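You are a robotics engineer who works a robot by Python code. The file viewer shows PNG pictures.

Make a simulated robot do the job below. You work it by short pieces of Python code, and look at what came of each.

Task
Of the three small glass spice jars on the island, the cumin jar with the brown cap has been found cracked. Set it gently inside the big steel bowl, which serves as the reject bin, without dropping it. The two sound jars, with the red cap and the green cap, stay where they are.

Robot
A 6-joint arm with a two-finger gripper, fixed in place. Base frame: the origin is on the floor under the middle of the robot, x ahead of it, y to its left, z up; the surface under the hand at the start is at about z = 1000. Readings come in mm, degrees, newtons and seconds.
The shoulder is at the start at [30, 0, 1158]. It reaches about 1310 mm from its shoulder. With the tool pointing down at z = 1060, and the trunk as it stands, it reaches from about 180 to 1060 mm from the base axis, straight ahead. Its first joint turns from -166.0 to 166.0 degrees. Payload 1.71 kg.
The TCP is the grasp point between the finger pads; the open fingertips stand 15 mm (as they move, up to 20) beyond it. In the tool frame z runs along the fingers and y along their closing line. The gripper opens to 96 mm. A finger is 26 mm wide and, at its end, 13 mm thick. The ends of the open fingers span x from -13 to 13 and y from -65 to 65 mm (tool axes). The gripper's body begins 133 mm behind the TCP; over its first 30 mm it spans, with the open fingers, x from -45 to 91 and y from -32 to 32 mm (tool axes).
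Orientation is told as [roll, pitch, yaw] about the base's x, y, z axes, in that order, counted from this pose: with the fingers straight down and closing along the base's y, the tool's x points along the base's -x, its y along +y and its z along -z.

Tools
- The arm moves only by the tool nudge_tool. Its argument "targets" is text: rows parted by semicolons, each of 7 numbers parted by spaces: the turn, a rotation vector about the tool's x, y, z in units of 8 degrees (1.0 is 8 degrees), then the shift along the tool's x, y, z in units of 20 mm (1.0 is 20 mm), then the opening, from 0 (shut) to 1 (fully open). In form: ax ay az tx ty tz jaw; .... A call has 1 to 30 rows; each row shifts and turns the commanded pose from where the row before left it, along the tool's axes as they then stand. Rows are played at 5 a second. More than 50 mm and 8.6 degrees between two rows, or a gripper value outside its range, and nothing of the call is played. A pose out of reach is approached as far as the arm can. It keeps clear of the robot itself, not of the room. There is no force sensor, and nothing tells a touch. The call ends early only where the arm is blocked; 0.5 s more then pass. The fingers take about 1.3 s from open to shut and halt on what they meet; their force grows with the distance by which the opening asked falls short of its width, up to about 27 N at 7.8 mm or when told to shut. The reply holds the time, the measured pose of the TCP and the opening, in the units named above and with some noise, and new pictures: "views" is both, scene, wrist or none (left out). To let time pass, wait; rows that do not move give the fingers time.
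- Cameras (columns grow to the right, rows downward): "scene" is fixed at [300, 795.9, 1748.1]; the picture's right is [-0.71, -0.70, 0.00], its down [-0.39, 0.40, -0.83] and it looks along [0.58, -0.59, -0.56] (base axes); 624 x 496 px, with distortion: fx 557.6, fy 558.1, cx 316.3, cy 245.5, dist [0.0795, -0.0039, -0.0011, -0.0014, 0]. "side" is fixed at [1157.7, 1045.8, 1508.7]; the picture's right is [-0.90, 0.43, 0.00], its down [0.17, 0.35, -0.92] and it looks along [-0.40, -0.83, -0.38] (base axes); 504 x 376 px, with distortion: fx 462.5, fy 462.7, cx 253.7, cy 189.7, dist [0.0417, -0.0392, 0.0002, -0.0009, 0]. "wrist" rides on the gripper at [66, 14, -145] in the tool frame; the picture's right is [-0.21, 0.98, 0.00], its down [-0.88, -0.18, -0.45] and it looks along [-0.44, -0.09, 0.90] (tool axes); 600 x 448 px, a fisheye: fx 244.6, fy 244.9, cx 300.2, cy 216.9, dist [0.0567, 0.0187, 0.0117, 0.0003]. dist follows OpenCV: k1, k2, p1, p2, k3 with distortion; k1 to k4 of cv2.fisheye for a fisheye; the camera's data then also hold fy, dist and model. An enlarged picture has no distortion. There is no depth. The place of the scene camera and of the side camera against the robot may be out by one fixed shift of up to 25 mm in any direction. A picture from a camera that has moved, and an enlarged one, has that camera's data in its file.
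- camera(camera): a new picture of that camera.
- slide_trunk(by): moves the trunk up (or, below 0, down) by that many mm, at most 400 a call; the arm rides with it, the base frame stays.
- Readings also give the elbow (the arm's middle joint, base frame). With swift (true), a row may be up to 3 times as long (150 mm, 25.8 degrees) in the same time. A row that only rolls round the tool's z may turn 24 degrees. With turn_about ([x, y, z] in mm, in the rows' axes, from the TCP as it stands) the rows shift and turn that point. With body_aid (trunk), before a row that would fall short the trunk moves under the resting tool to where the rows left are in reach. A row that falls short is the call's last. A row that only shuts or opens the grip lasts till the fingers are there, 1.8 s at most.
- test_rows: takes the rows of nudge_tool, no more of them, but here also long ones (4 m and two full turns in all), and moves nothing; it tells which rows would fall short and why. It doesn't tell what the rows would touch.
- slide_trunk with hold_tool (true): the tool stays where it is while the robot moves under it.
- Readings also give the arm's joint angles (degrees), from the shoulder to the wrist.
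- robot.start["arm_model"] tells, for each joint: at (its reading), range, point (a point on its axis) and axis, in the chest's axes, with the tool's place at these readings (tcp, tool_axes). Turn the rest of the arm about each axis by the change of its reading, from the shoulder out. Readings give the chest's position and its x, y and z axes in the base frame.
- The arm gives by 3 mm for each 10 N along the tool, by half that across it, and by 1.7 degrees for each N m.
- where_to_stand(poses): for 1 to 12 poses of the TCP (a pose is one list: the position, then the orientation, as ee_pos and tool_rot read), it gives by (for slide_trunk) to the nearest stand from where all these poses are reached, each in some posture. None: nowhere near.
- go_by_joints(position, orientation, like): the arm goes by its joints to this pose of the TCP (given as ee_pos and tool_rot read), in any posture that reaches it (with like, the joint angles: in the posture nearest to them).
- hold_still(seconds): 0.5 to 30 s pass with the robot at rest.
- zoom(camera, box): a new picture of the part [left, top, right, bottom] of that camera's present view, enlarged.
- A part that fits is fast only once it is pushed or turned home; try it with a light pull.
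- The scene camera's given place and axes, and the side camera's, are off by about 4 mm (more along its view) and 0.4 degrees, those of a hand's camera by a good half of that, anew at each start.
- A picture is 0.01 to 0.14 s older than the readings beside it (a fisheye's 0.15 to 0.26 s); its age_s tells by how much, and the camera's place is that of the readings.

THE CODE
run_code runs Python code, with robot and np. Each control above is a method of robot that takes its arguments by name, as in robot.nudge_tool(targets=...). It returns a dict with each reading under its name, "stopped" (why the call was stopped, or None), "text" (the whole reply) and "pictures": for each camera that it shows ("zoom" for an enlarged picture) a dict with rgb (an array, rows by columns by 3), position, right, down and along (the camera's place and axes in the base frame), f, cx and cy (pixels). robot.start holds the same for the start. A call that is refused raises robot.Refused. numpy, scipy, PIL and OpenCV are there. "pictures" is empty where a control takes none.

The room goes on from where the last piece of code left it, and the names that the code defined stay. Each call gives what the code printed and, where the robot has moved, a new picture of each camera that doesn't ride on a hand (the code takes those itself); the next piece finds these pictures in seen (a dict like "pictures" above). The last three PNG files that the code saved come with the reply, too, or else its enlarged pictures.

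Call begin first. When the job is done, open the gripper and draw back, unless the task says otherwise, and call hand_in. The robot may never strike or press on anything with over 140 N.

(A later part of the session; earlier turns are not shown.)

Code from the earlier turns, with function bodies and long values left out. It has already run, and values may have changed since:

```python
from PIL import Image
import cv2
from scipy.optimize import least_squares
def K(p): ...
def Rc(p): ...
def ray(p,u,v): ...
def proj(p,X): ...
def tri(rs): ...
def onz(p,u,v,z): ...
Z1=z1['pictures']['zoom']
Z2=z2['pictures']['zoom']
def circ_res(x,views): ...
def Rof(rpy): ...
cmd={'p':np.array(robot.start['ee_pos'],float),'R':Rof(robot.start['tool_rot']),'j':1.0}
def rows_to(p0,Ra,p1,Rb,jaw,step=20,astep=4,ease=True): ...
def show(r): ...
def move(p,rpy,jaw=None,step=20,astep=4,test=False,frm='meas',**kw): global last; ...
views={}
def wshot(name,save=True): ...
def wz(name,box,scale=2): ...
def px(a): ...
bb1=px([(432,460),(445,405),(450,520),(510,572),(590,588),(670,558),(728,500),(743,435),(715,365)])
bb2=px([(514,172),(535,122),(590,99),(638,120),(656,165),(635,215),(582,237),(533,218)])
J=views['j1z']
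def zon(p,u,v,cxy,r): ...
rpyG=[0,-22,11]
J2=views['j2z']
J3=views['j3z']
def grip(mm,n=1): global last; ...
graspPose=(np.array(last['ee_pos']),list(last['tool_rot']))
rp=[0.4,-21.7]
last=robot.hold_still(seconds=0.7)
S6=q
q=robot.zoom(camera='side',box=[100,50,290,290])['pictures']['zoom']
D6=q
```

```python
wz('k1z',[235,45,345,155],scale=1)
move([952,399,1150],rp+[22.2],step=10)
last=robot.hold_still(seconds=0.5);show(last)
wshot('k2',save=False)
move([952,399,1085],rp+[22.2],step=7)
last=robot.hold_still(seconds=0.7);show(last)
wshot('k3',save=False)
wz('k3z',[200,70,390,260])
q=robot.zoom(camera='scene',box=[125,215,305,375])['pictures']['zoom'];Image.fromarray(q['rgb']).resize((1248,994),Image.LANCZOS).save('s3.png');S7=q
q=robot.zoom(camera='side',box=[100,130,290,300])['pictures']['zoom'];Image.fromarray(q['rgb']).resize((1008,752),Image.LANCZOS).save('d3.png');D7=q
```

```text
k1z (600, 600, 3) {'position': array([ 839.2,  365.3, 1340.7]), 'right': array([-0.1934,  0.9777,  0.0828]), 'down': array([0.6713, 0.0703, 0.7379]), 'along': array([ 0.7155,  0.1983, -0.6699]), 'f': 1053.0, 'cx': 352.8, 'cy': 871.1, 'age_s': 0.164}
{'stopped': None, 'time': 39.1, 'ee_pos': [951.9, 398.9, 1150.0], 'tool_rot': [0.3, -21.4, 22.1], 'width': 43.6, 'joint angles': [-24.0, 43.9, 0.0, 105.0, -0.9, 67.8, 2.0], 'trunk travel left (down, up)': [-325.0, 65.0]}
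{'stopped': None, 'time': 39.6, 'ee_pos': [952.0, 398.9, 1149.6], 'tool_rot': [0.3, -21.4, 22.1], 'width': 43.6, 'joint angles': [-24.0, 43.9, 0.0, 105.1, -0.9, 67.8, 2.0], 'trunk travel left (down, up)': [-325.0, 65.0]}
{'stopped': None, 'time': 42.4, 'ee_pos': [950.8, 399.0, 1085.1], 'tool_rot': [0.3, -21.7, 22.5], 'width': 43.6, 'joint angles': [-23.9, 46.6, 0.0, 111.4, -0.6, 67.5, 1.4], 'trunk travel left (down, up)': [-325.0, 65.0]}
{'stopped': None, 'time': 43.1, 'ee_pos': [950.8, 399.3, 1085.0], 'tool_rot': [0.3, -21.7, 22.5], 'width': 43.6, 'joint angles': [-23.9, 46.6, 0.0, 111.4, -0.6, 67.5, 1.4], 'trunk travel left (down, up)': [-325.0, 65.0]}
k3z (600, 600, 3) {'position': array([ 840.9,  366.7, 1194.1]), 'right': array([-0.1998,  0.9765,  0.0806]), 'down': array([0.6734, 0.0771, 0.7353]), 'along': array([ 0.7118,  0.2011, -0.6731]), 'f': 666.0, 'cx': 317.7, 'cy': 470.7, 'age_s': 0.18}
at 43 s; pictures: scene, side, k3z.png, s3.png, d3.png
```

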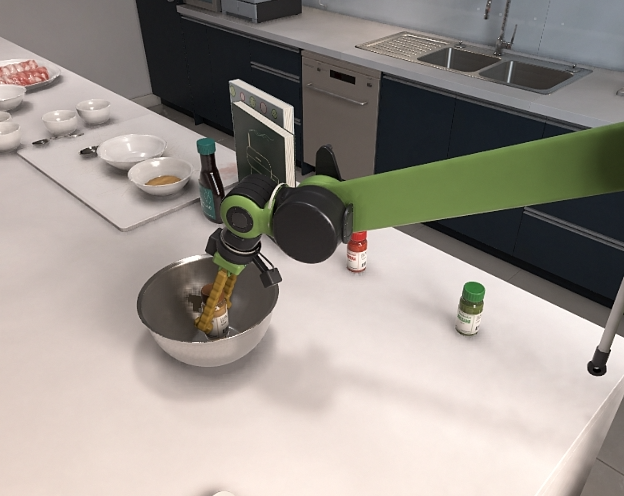

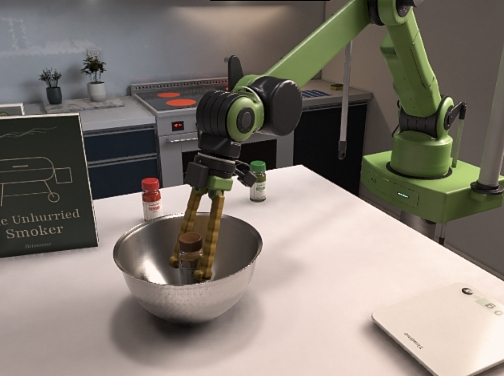

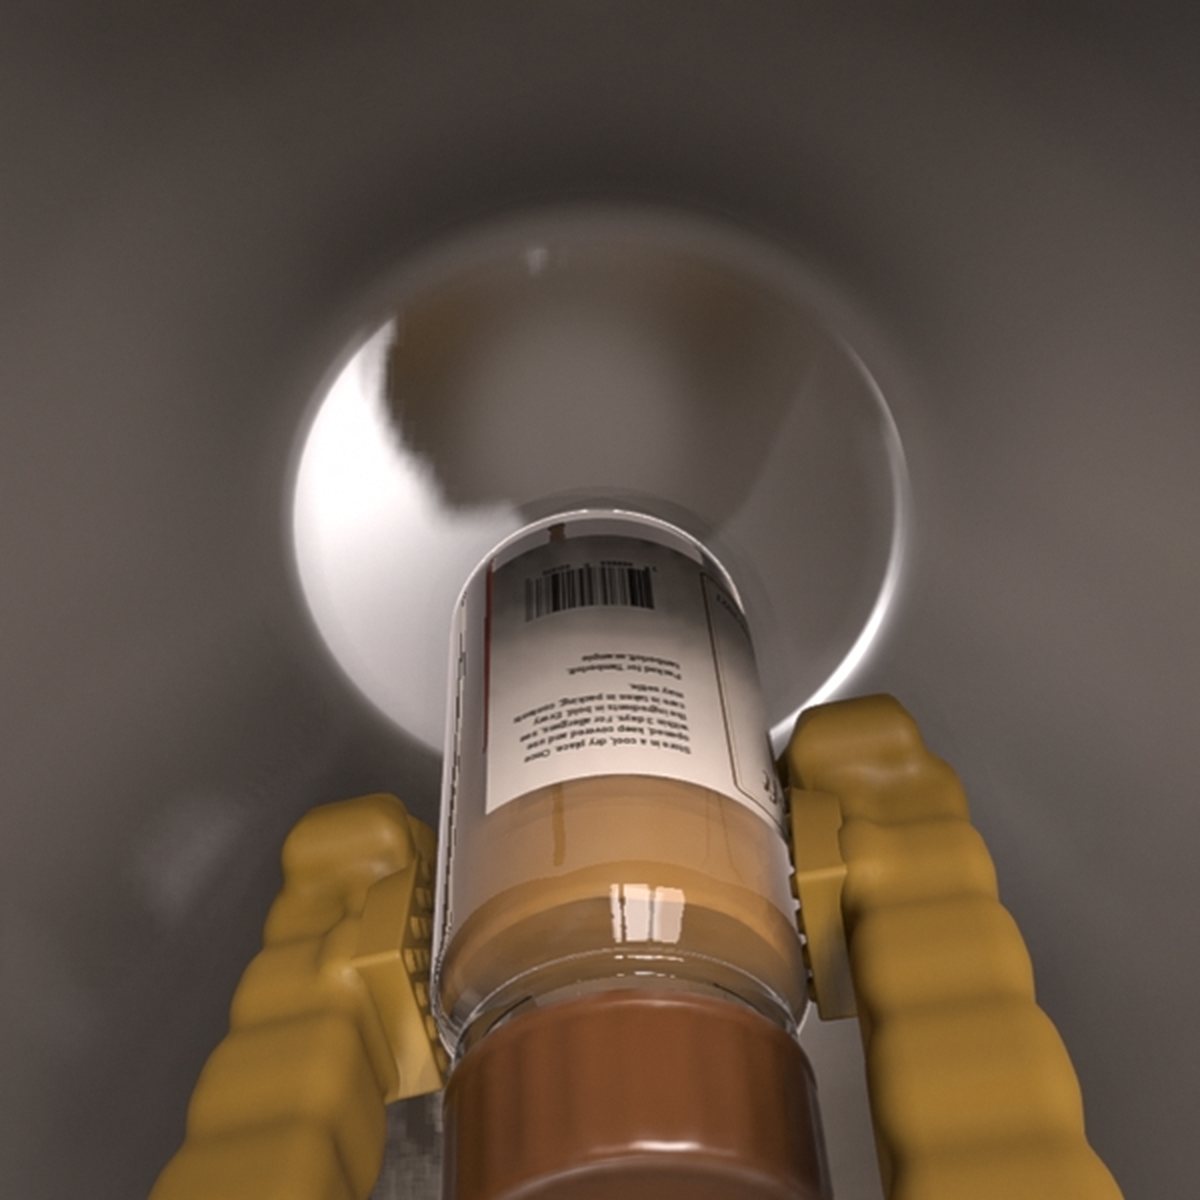

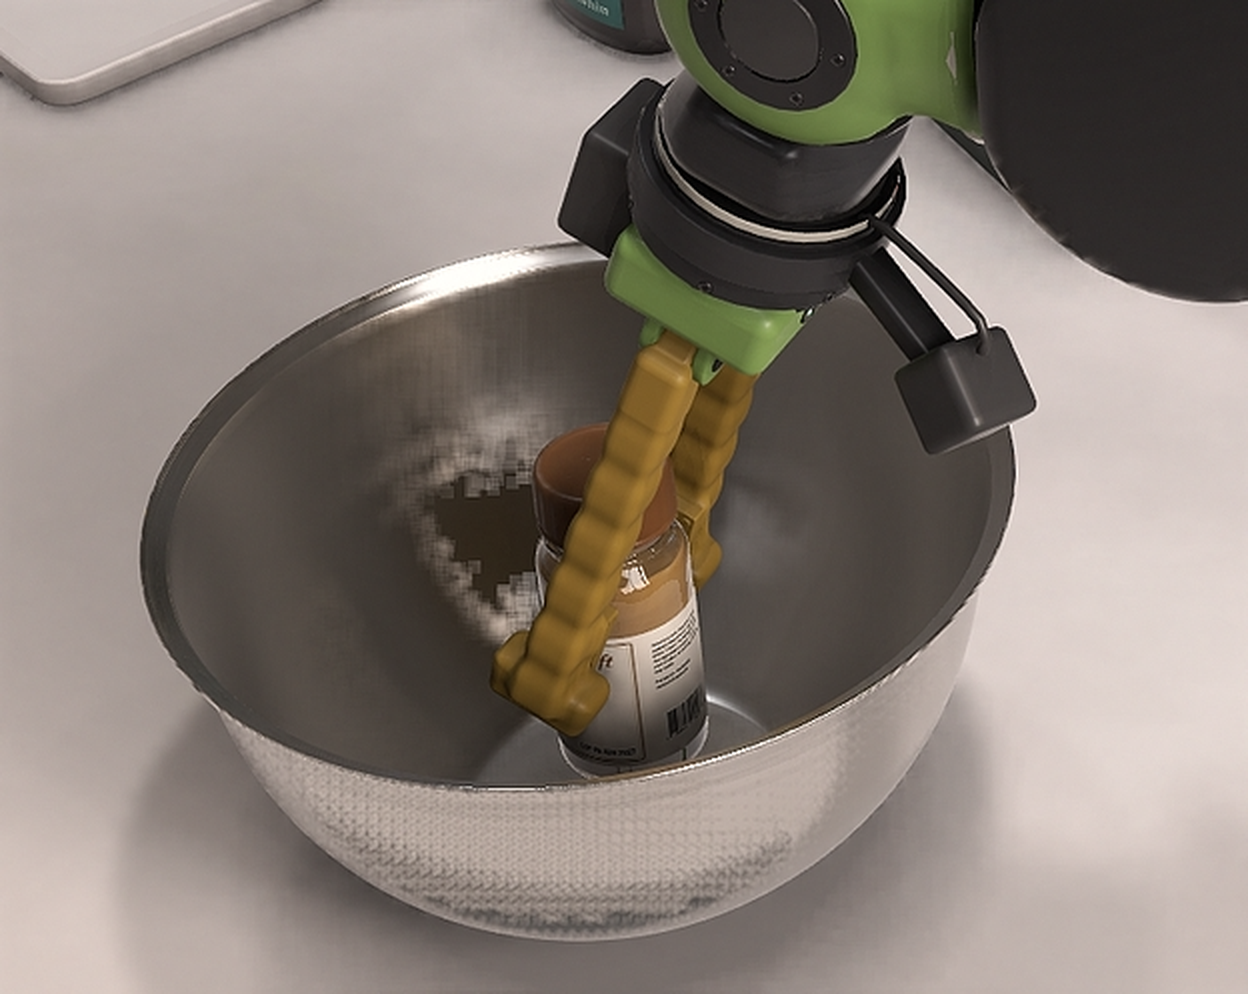

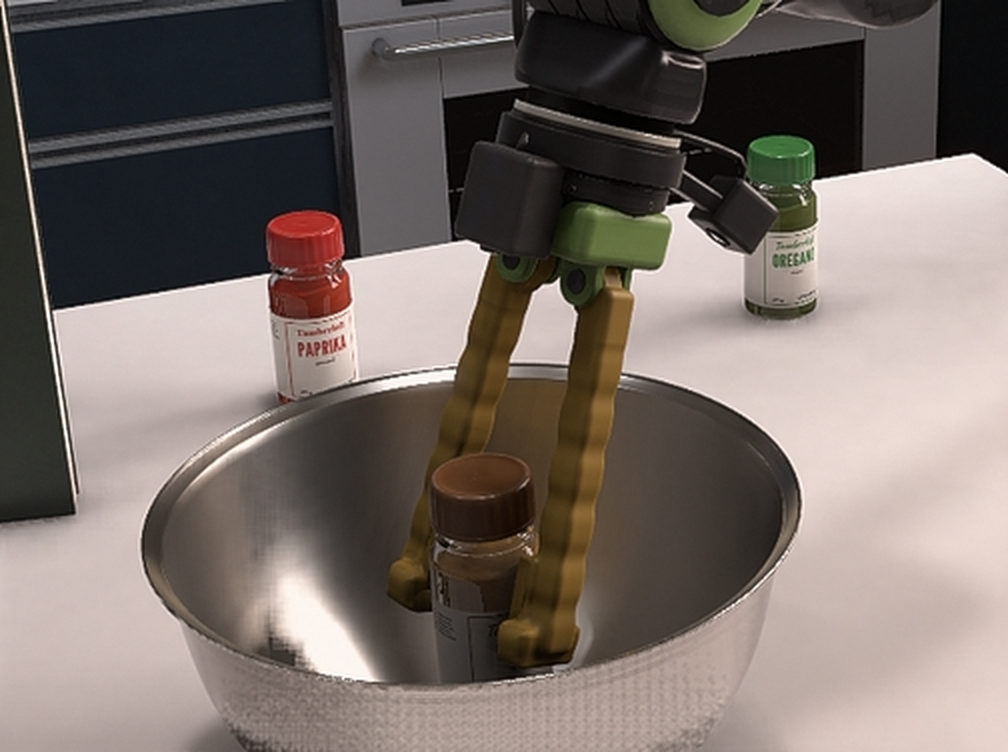

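```python
print('rod end',tri([ray(seen['scene'],597,372),ray(seen['side'],342,158)]))
bb3=px([(293,520),(320,400),(390,318),(840,340),(895,440),(900,560),(860,660),(800,720),(320,645),(400,725)])
g=least_squares(circ_res,[950,400,1005,50],args=([(views['b1z'],bb1),(views['b2'],bb2),(views['k3z'],bb3)],));print(g.x,np.round(g.fun,1))
move([951,399,1067],rp+[22.3],step=4)
last=robot.hold_still(seconds=0.5);show(last)
wz('k4z',[240,110,370,240])
```

```text
rod end (array([ 420.58068829,   69.68409517, 1105.82147989]), [2.7, 2.7])
[ 950.98984172  399.34953768 1006.31497587   48.91537306] [-0.7  0.5 -1.7 -0.8  1.3 -0.4  0.   0.3  1.5  1.4  1.1  2.   1.  -0.9
 -1.3  1.   2.4 -1.1 -1.  -1.7 -1.6 -1.2 -0.5  0.7  0.4  0.2 -0.9]
{'stopped': None, 'time': 45.0, 'ee_pos': [951.2, 397.1, 1067.1], 'tool_rot': [0.3, -21.7, 22.5], 'width': 43.6, 'joint angles': [-23.9, 47.5, 0.0, 113.1, -0.6, 67.5, 1.4], 'trunk travel left (down, up)': [-325.0, 65.0]}
{'stopped': None, 'time': 45.5, 'ee_pos': [951.3, 396.8, 1067.2], 'tool_rot': [0.3, -21.7, 22.5], 'width': 43.6, 'joint angles': [-23.9, 47.5, 0.0, 113.1, -0.6, 67.5, 1.4], 'trunk travel left (down, up)': [-325.0, 65.0]}
k4z (600, 600, 3) {'position': array([ 839.9,  366.5, 1176.8]), 'right': array([-0.1994,  0.9766,  0.0808]), 'down': array([0.6716, 0.0762, 0.737 ]), 'along': array([ 0.7136,  0.2012, -0.6711]), 'f': 1047.7, 'cx': 276.7, 'cy': 496.2, 'age_s': 0.173}
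at 45 s; pictures: scene, side, k4z.png
```

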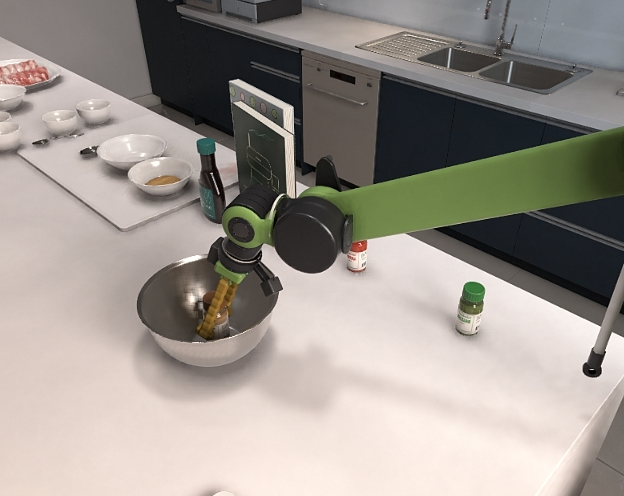

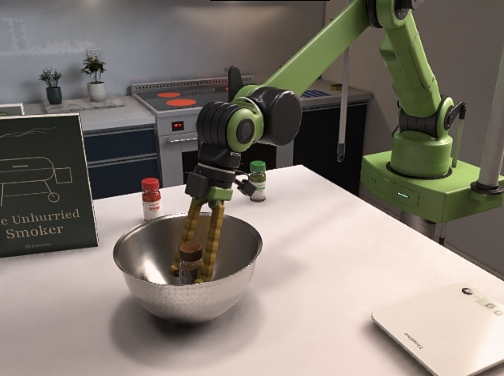

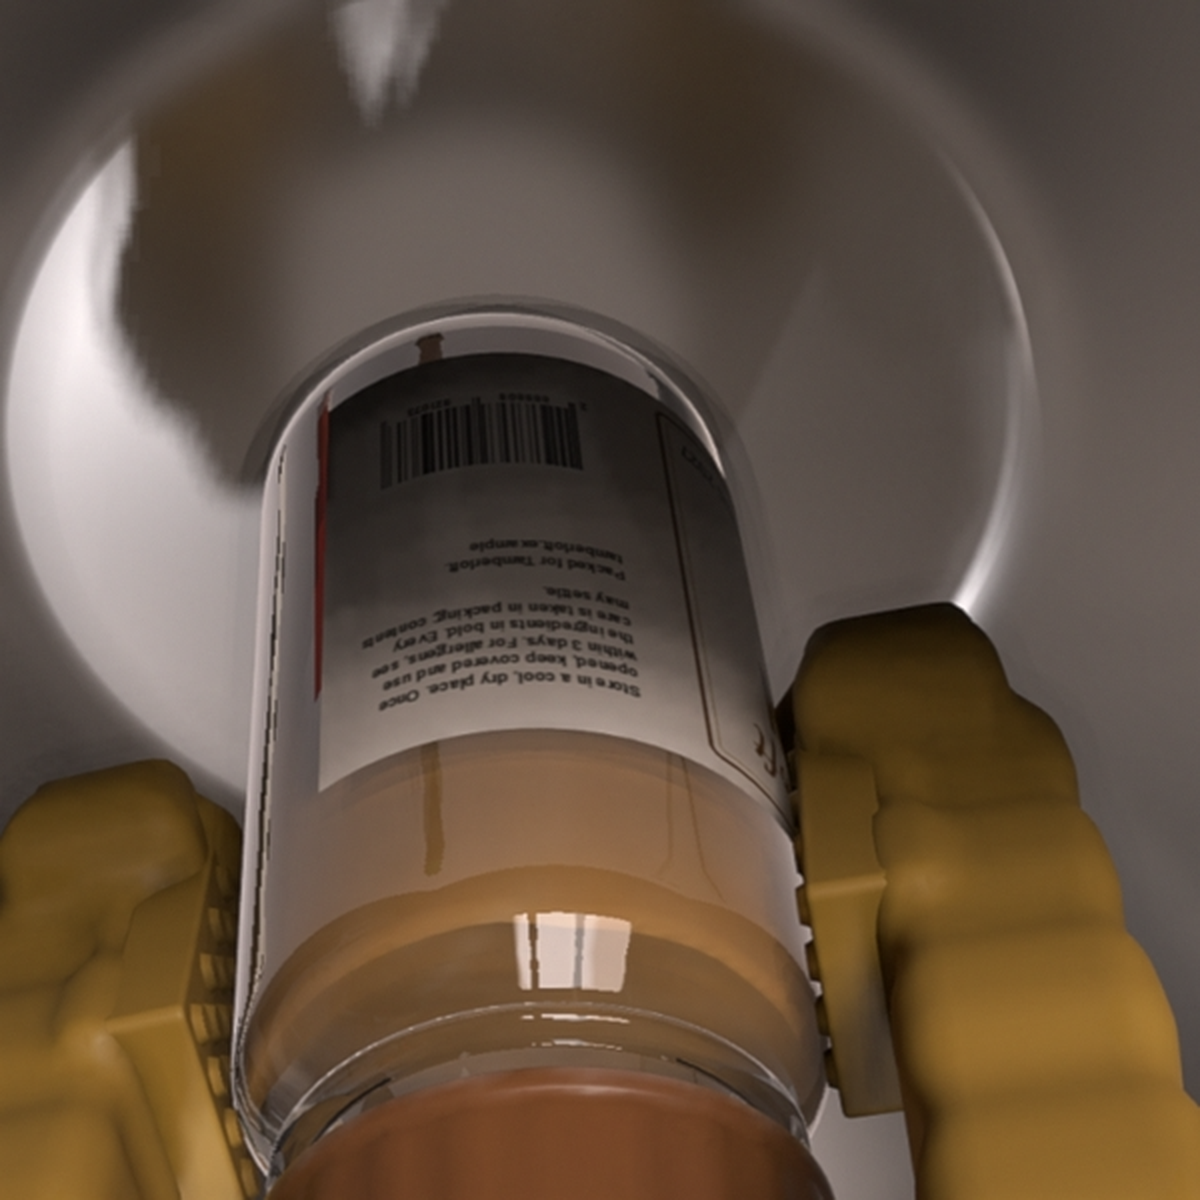

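```python
def shift(d,n=1):
    global last
    Ra=Rof(last['tool_rot']); t=Ra.T@np.array(d,float)/20/n
    last=robot.nudge_tool(targets='; '.join(['0 0 0 %.5f %.5f %.5f %.4f'%(*t,cmd['j'])]*n))
def gray(p): return cv2.cvtColor(p['rgb'],cv2.COLOR_RGB2GRAY).astype(np.float32)
def track(a,b,box,m=25):
    x0,y0,x1,y1=box; A=gray(a)[y0:y1,x0:x1]; B=gray(b)[y0-m:y1+m,x0-m:x1+m]
    r=cv2.matchTemplate(B,A,cv2.TM_CCOEFF_NORMED); _,mx,_,(i,j)=cv2.minMaxLoc(r)
    def sub(l,c,rr): 
        d=l-2*c+rr; return 0 if d==0 else 0.5*(l-rr)/d
    di=sub(r[j,i-1],r[j,i],r[j,i+1]) if 0<i<2*m else 0; dj=sub(r[j-1,i],r[j,i],r[j+1,i]) if 0<j<2*m else 0
    return round(float(i+di-m),1),round(float(j+dj-m),1),round(mx,2)
ref=views['k4z']; log=[]
sref=robot.zoom(camera='scene',box=[190,250,290,330])['pictures']['zoom']
dref=robot.zoom(camera='side',box=[160,215,245,285])['pictures']['zoom']
Image.fromarray(dref['rgb']).save('dref.png')
zc=1067.2
def probe(dz):
    global zc,last
    shift([0,0,-dz]); zc-=dz
    last=robot.hold_still(seconds=0.5)
    p=robot.zoom(camera='wrist',box=[240,110,370,240])['pictures']['zoom']
    d=robot.zoom(camera='side',box=[160,215,245,285])['pictures']['zoom']
    log.append((p,d))
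    print(round(zc,1),last['ee_pos'],last['tool_rot'],last['width'],'label',track(ref,p,(180,260,330,360)),'finger',track(ref,p,(400,380,470,470)),'cap in side',track(dref,d,(170,135,260,210),m=30),'cam',p['position'])
for i in range(4): probe(1.5)
Image.fromarray(log[-1][0]['rgb']).resize((1200,1200),Image.LANCZOS).save('k5.png')
```

```text
1065.7 [952.0, 399.1, 1064.5] [0.3, -21.7, 22.5] 43.6 label (-0.0, 0.0, 0.99) finger (0.0, 0.0, 1.0) cap in side (1.1, 5.9, 0.99) cam [ 839.8  365.5 1175.2]
1064.2 [952.2, 398.0, 1063.0] [0.3, -21.7, 22.5] 43.6 label (0.0, 0.0, 0.98) finger (0.0, 0.0, 0.99) cap in side (0.8, 12.8, 0.98) cam [ 841.2  368.  1171.8]
1062.7 [951.3, 398.8, 1060.5] [0.3, -21.7, 22.5] 43.6 label (0.0, 0.0, 0.98) finger (0.0, 0.0, 0.99) cap in side (2.0, 15.2, 0.98) cam [ 840.2  367.3 1171.5]
1061.2 [951.0, 398.6, 1061.2] [0.3, -21.7, 22.5] 43.6 label (0.0, 0.0, 0.97) finger (0.0, 0.1, 0.98) cap in side (2.6, 17.6, 0.96) cam [ 840.2  367.1 1170.9]
at 49 s; pictures: scene, side, dref.png, k5.png
```

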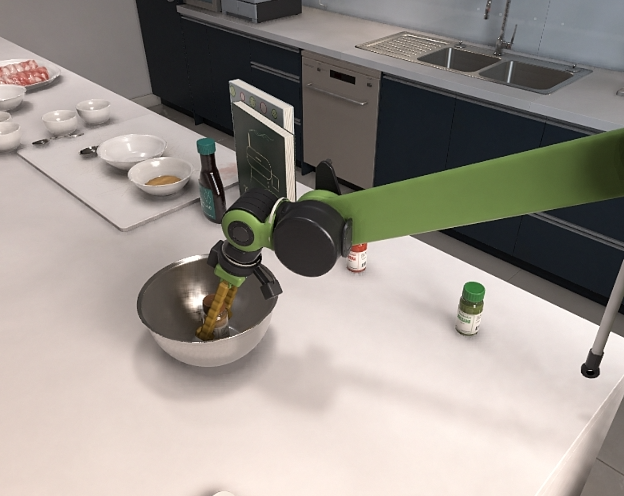

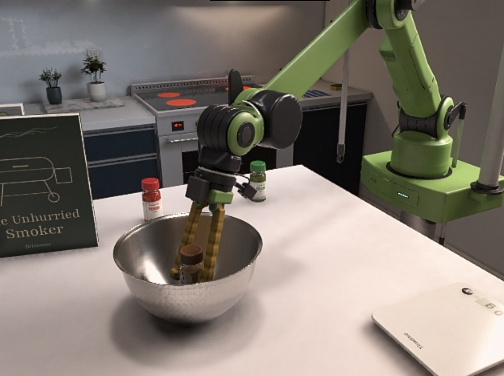

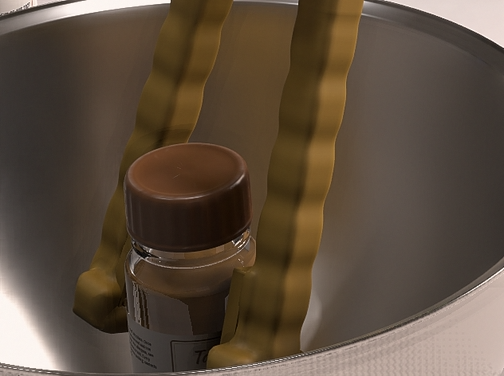

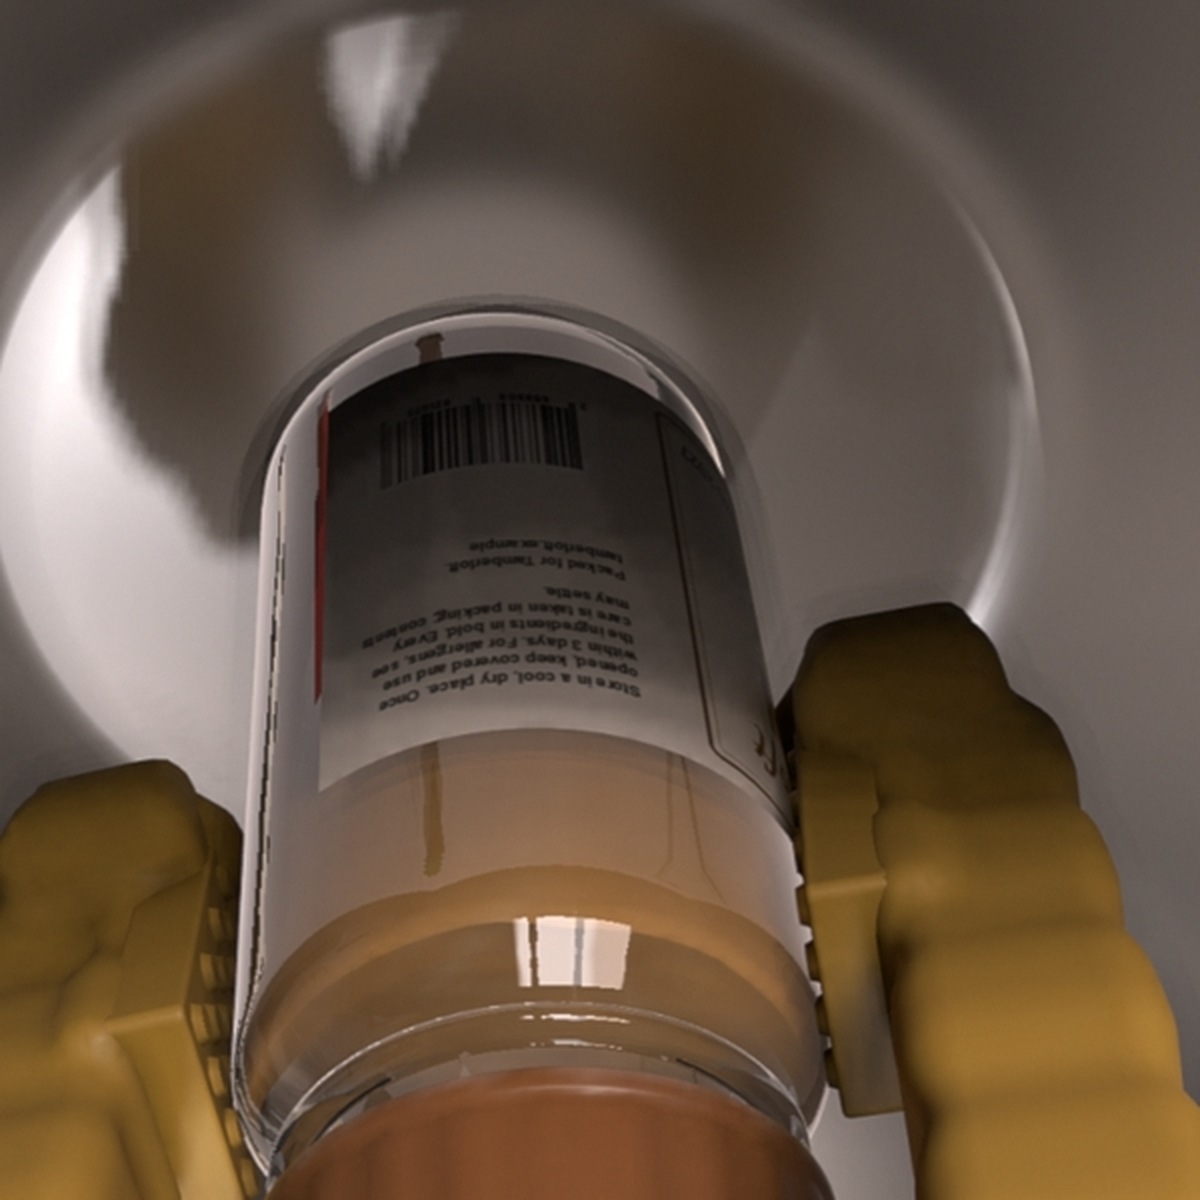

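```python
for i in range(2): probe(1.5)
print(last['joint angles'])
```

```text
1059.7 [951.4, 398.8, 1059.8] [0.3, -21.7, 22.5] 43.6 label (0.0, 0.0, 0.97) finger (0.0, 0.1, 0.97) cap in side (1.7, 21.9, 0.97) cam [ 840.   366.4 1169.9]
1058.2 [952.2, 396.9, 1060.1] [0.3, -21.7, 22.5] 43.6 label (0.0, 0.0, 0.97) finger (0.0, 0.1, 0.97) cap in side (1.2, 20.9, 0.97) cam [ 840.5  365.6 1170.4]
[-23.9, 47.9, 0.0, 113.7, -0.6, 67.5, 1.3]
at 52 s; pictures: scene, side, 104_zoom.png, 107_zoom.png, 108_zoom.png
```

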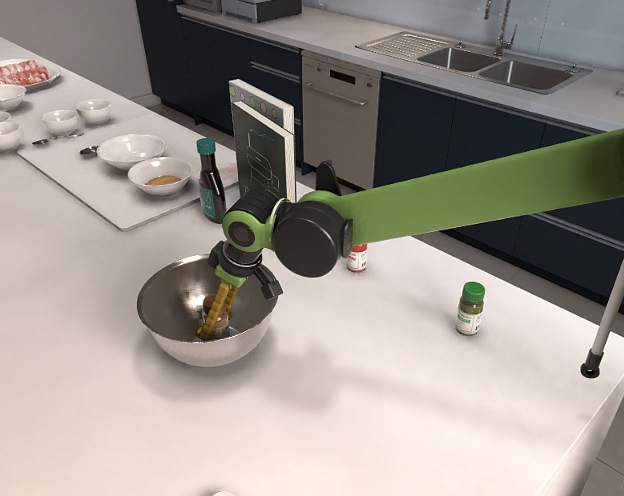

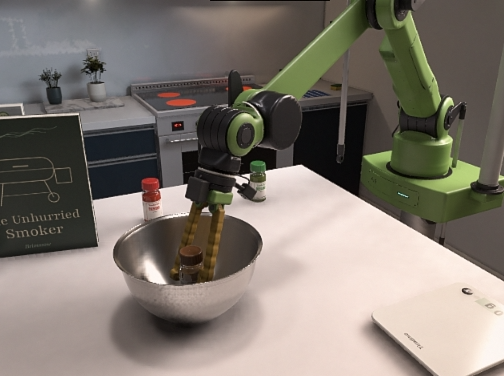

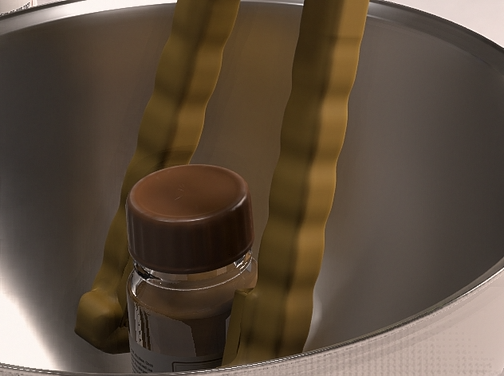

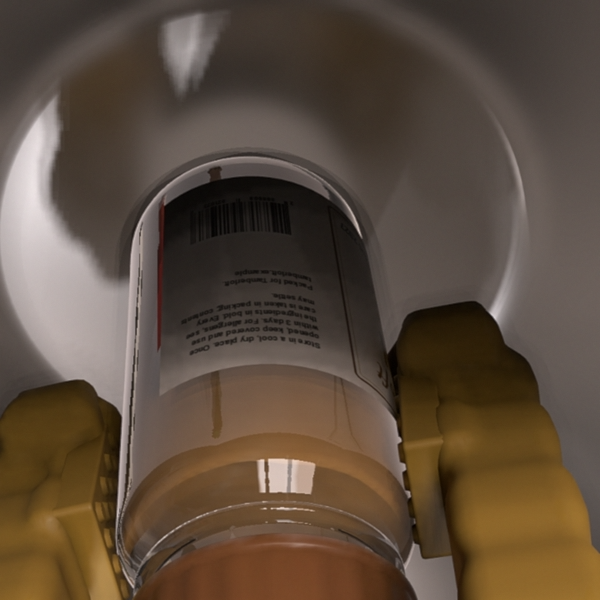

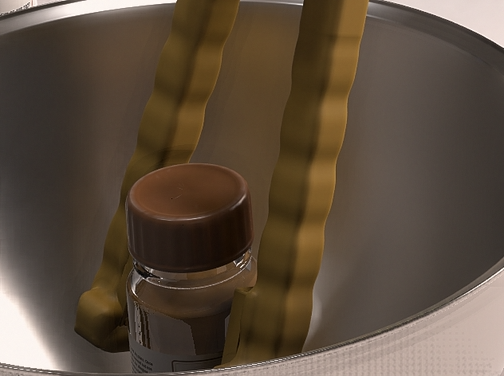

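```python
probe(1.5)
print(last['joint angles'])
```

```text
1056.7 [951.9, 397.2, 1059.9] [0.1, -21.6, 22.6] 43.6 label (-0.1, 0.3, 0.96) finger (-0.1, 0.2, 0.97) cap in side (3.6, 21.6, 0.95) cam [ 839.5  367.1 1168.4]
[-23.9, 47.9, 0.0, 113.8, -0.8, 67.5, 1.4]
at 53 s; pictures: scene, side, 112_zoom.png, 113_zoom.png
```

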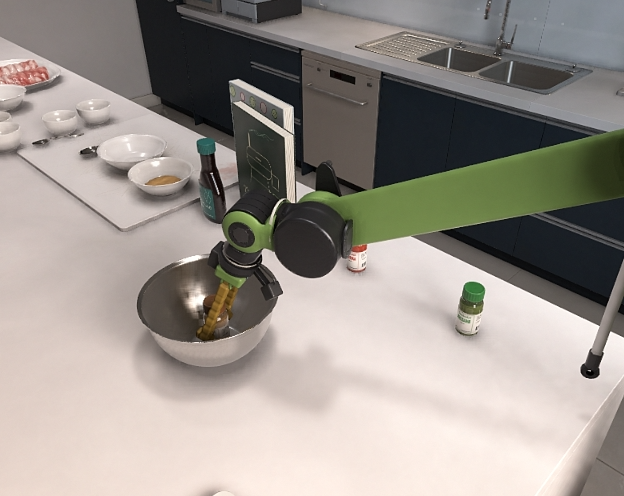

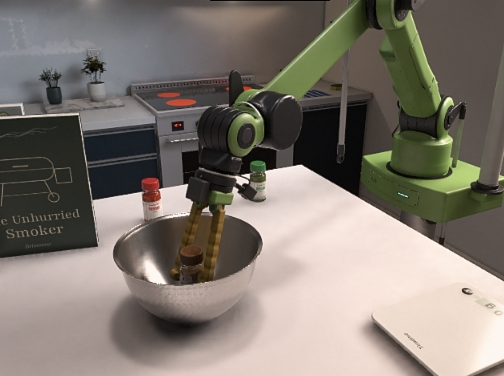

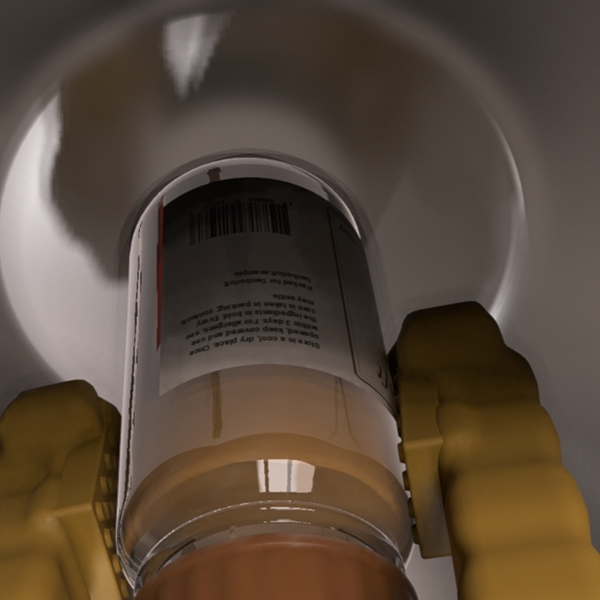

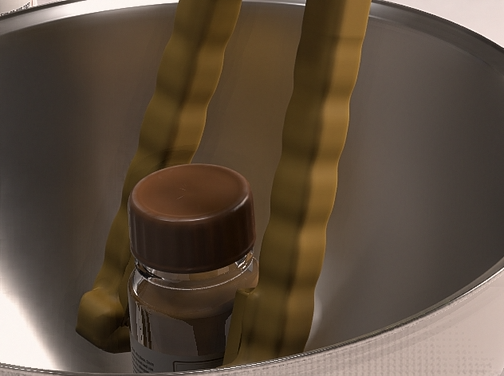

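```python
shift([0,0,1.2]);show(last)
grip(42,2);grip(47,2);grip(56,1);grip(72,2)
last=robot.hold_still(seconds=1);show(last)
p=robot.zoom(camera='wrist',box=[190,90,420,320])['pictures']['zoom'];Image.fromarray(p['rgb']).save('k6.png')
d=robot.zoom(camera='side',box=[160,215,245,285])['pictures']['zoom'];Image.fromarray(d['rgb']).save('d6.png')
print('cap in side',track(dref,d,(170,135,245,210),m=30))
```

```text
{'stopped': None, 'time': 53.0, 'ee_pos': [951.9, 397.3, 1059.9], 'tool_rot': [0.1, -21.6, 22.6], 'width': 43.6, 'joint angles': [-23.9, 47.9, 0.0, 113.8, -0.8, 67.5, 1.4], 'trunk travel left (down, up)': [-325.0, 65.0]}
{'stopped': None, 'time': 53.8, 'ee_pos': [953.3, 398.6, 1058.1], 'tool_rot': [0.4, -21.7, 22.1], 'width': 43.6, 'joint angles': [-23.9, 47.9, 0.0, 113.8, -0.6, 67.4, 1.8], 'trunk travel left (down, up)': [-325.0, 65.0]}
{'stopped': None, 'time': 54.7, 'ee_pos': [953.0, 398.7, 1058.1], 'tool_rot': [0.4, -21.6, 22.1], 'width': 47.0, 'joint angles': [-23.8, 48.1, 0.0, 113.9, -0.5, 67.5, 1.7], 'trunk travel left (down, up)': [-325.0, 65.0]}
{'stopped': None, 'time': 55.5, 'ee_pos': [953.0, 397.6, 1056.9], 'tool_rot': [0.6, -21.7, 22.1], 'width': 56.8, 'joint angles': [-23.8, 48.1, 0.0, 113.9, -0.5, 67.5, 1.7], 'trunk travel left (down, up)': [-325.0, 65.0]}
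{'stopped': None, 'time': 56.5, 'ee_pos': [952.5, 398.1, 1057.2], 'tool_rot': [0.6, -21.6, 22.0], 'width': 72.3, 'joint angles': [-23.9, 48.1, 0.0, 113.8, -0.5, 67.6, 1.7], 'trunk travel left (down, up)': [-325.0, 65.0]}
{'stopped': None, 'time': 57.5, 'ee_pos': [952.5, 398.1, 1057.2], 'tool_rot': [0.6, -21.6, 22.0], 'width': 72.3, 'joint angles': [-23.9, 48.1, 0.0, 113.8, -0.5, 67.6, 1.7], 'trunk travel left (down, up)': [-325.0, 65.0]}
cap in side (3.2, 24.0, 0.87)
at 58 s; pictures: scene, side, k6.png, d6.png
```

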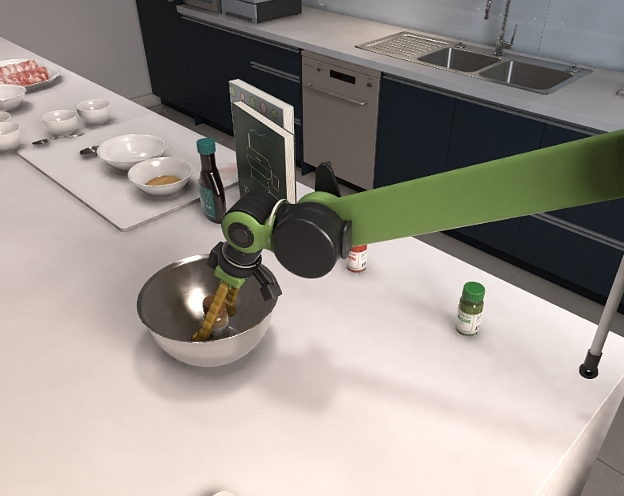

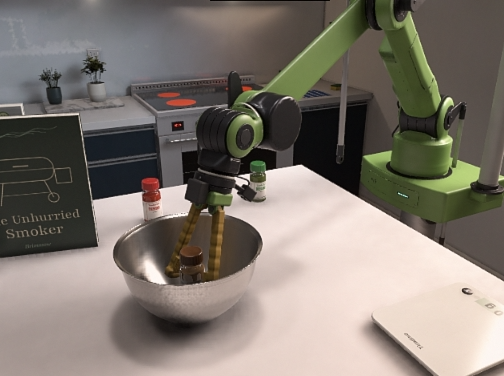

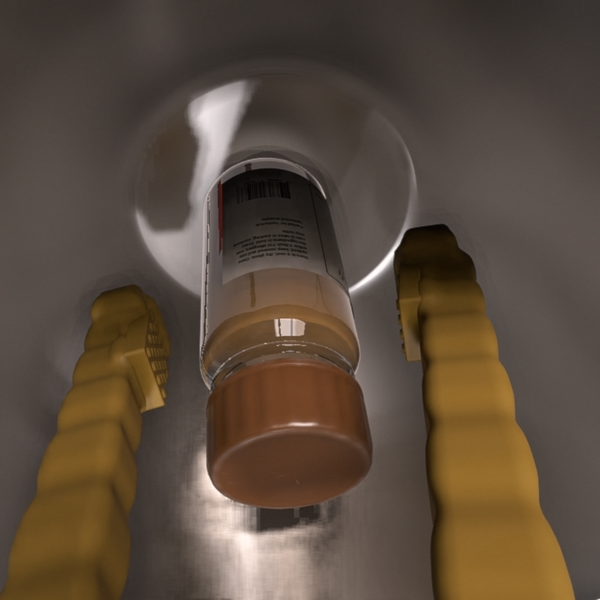

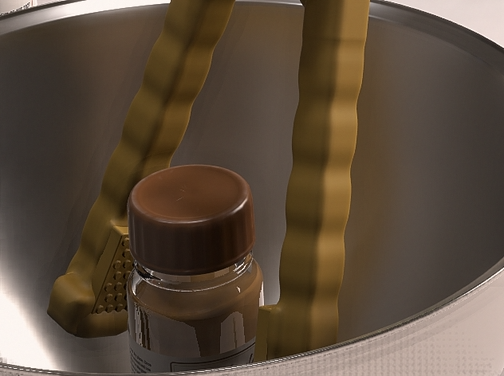

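```python
move([935,391,1140],[0.3,-21.7,22.2],step=9)
move([920,385,1240],[0.3,-21.7,22.2],step=16)
grip(96)
wshot('e1')
move([680,300,1340],[0,-15,22],step=25)
last=robot.hold_still(seconds=2);show(last)
a=robot.zoom(camera='scene',box=[120,200,510,380])['pictures']['zoom'];Image.fromarray(a['rgb']).resize((1248,994),Image.LANCZOS).save('e2.png')
b=robot.zoom(camera='side',box=[90,140,300,340])['pictures']['zoom']
c=robot.zoom(camera='scene',box=[320,200,520,360])['pictures']['zoom']
Image.fromarray(np.hstack([Z2['rgb'],b['rgb']])).save('e3.png')
print('red',track(Z1,c,(80,70,160,230)),'green',track(Z1,c,(420,330,470,420)),'bowl',track(Z2,b,(90,170,170,300)))
```

```text
{'stopped': None, 'time': 60.5, 'ee_pos': [933.8, 392.7, 1138.2], 'tool_rot': [0.1, -21.6, 22.2], 'width': 72.3, 'joint angles': [-24.1, 42.0, 0.0, 108.0, -1.0, 67.5, 2.0], 'trunk travel left (down, up)': [-325.0, 65.0]}
{'stopped': None, 'time': 62.9, 'ee_pos': [920.4, 383.8, 1241.8], 'tool_rot': [0.3, -22.0, 22.5], 'width': 72.3, 'joint angles': [-23.9, 36.6, 0.0, 98.8, -0.5, 67.1, 1.3], 'trunk travel left (down, up)': [-325.0, 65.0]}
{'stopped': None, 'time': 63.6, 'ee_pos': [920.3, 383.5, 1242.3], 'tool_rot': [0.4, -22.1, 22.6], 'width': 96.1, 'joint angles': [-23.9, 36.6, 0.0, 98.7, -0.5, 67.2, 1.2], 'trunk travel left (down, up)': [-325.0, 65.0]}
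{'stopped': None, 'time': 67.0, 'ee_pos': [678.5, 301.1, 1339.3], 'tool_rot': [0.0, -15.1, 22.1], 'width': 96.1, 'joint angles': [-26.2, 8.2, 0.0, 97.4, -1.6, 74.3, 4.4], 'trunk travel left (down, up)': [-325.0, 65.0]}
{'stopped': None, 'time': 69.0, 'ee_pos': [679.3, 302.1, 1339.0], 'tool_rot': [0.0, -15.0, 22.1], 'width': 96.1, 'joint angles': [-26.2, 8.2, 0.0, 97.5, -1.6, 74.3, 4.3], 'trunk travel left (down, up)': [-325.0, 65.0]}
red (-0.0, 0.1, 0.69) green (0.0, -0.0, 1.0) bowl (-0.0, -0.0, 1.0)
at 69 s; pictures: scene, side, e1.png, e2.png, e3.png
```

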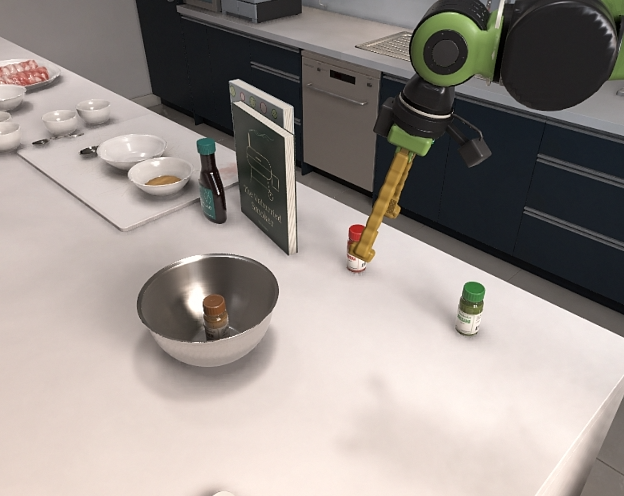

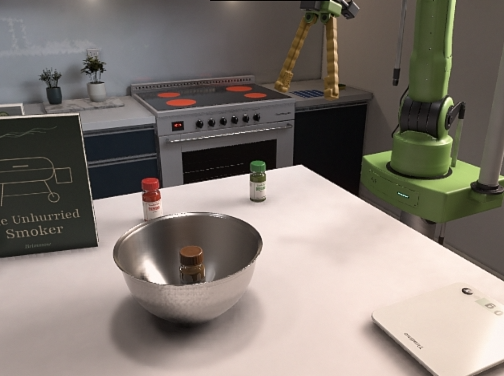

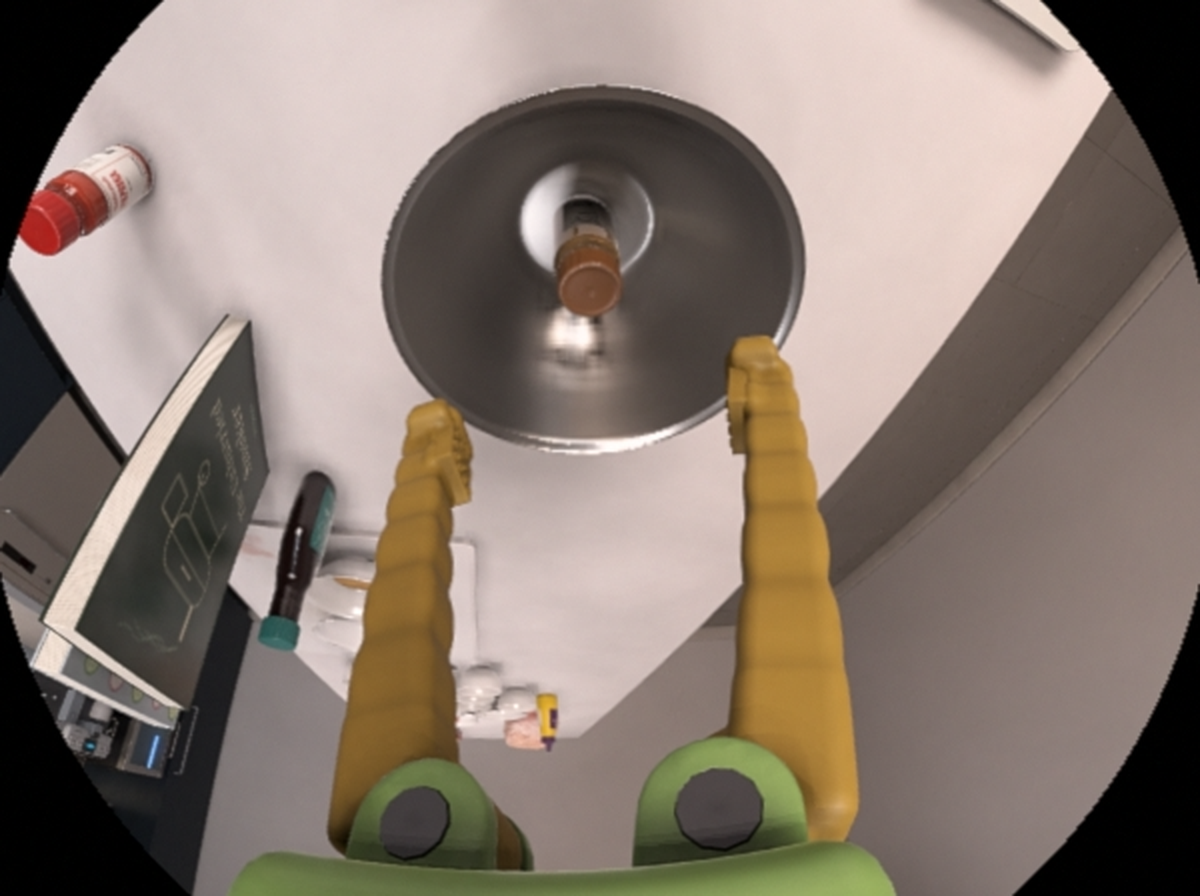

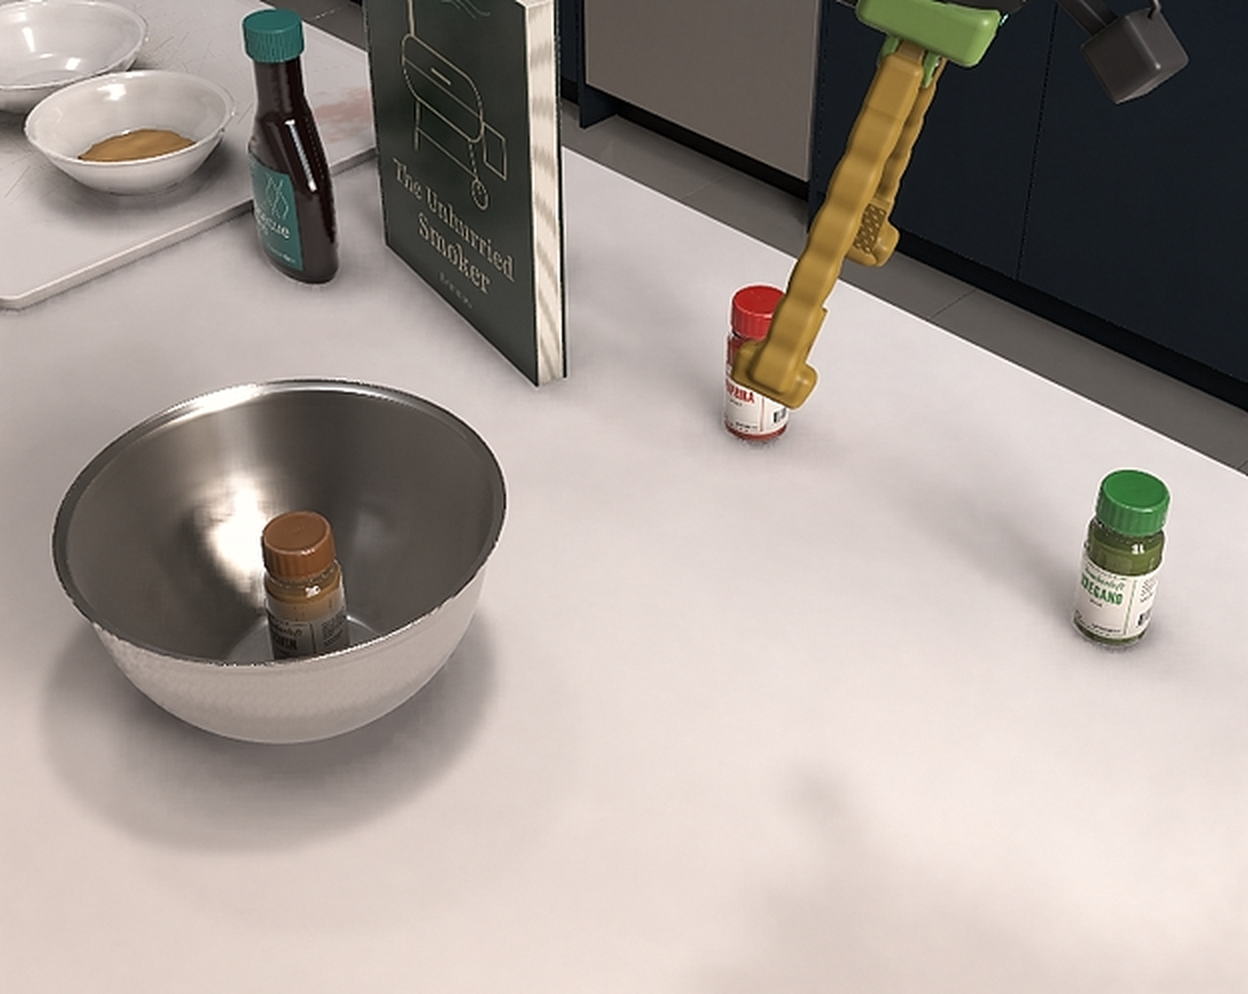

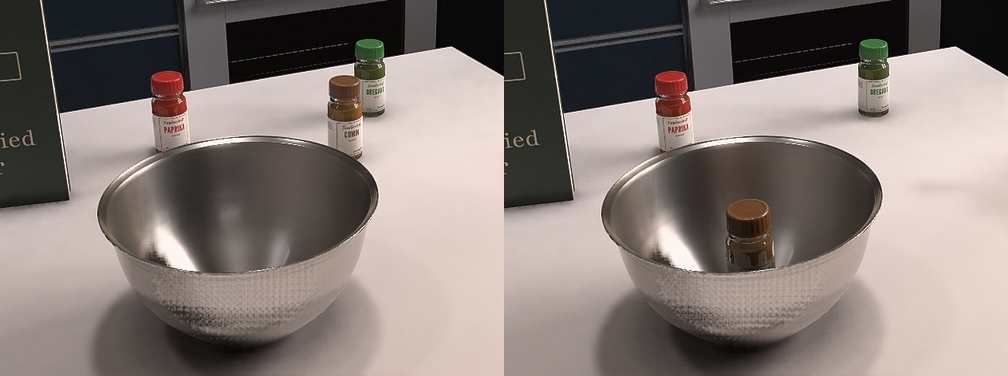

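Request:
hand_in()

```text
Handed in.
```

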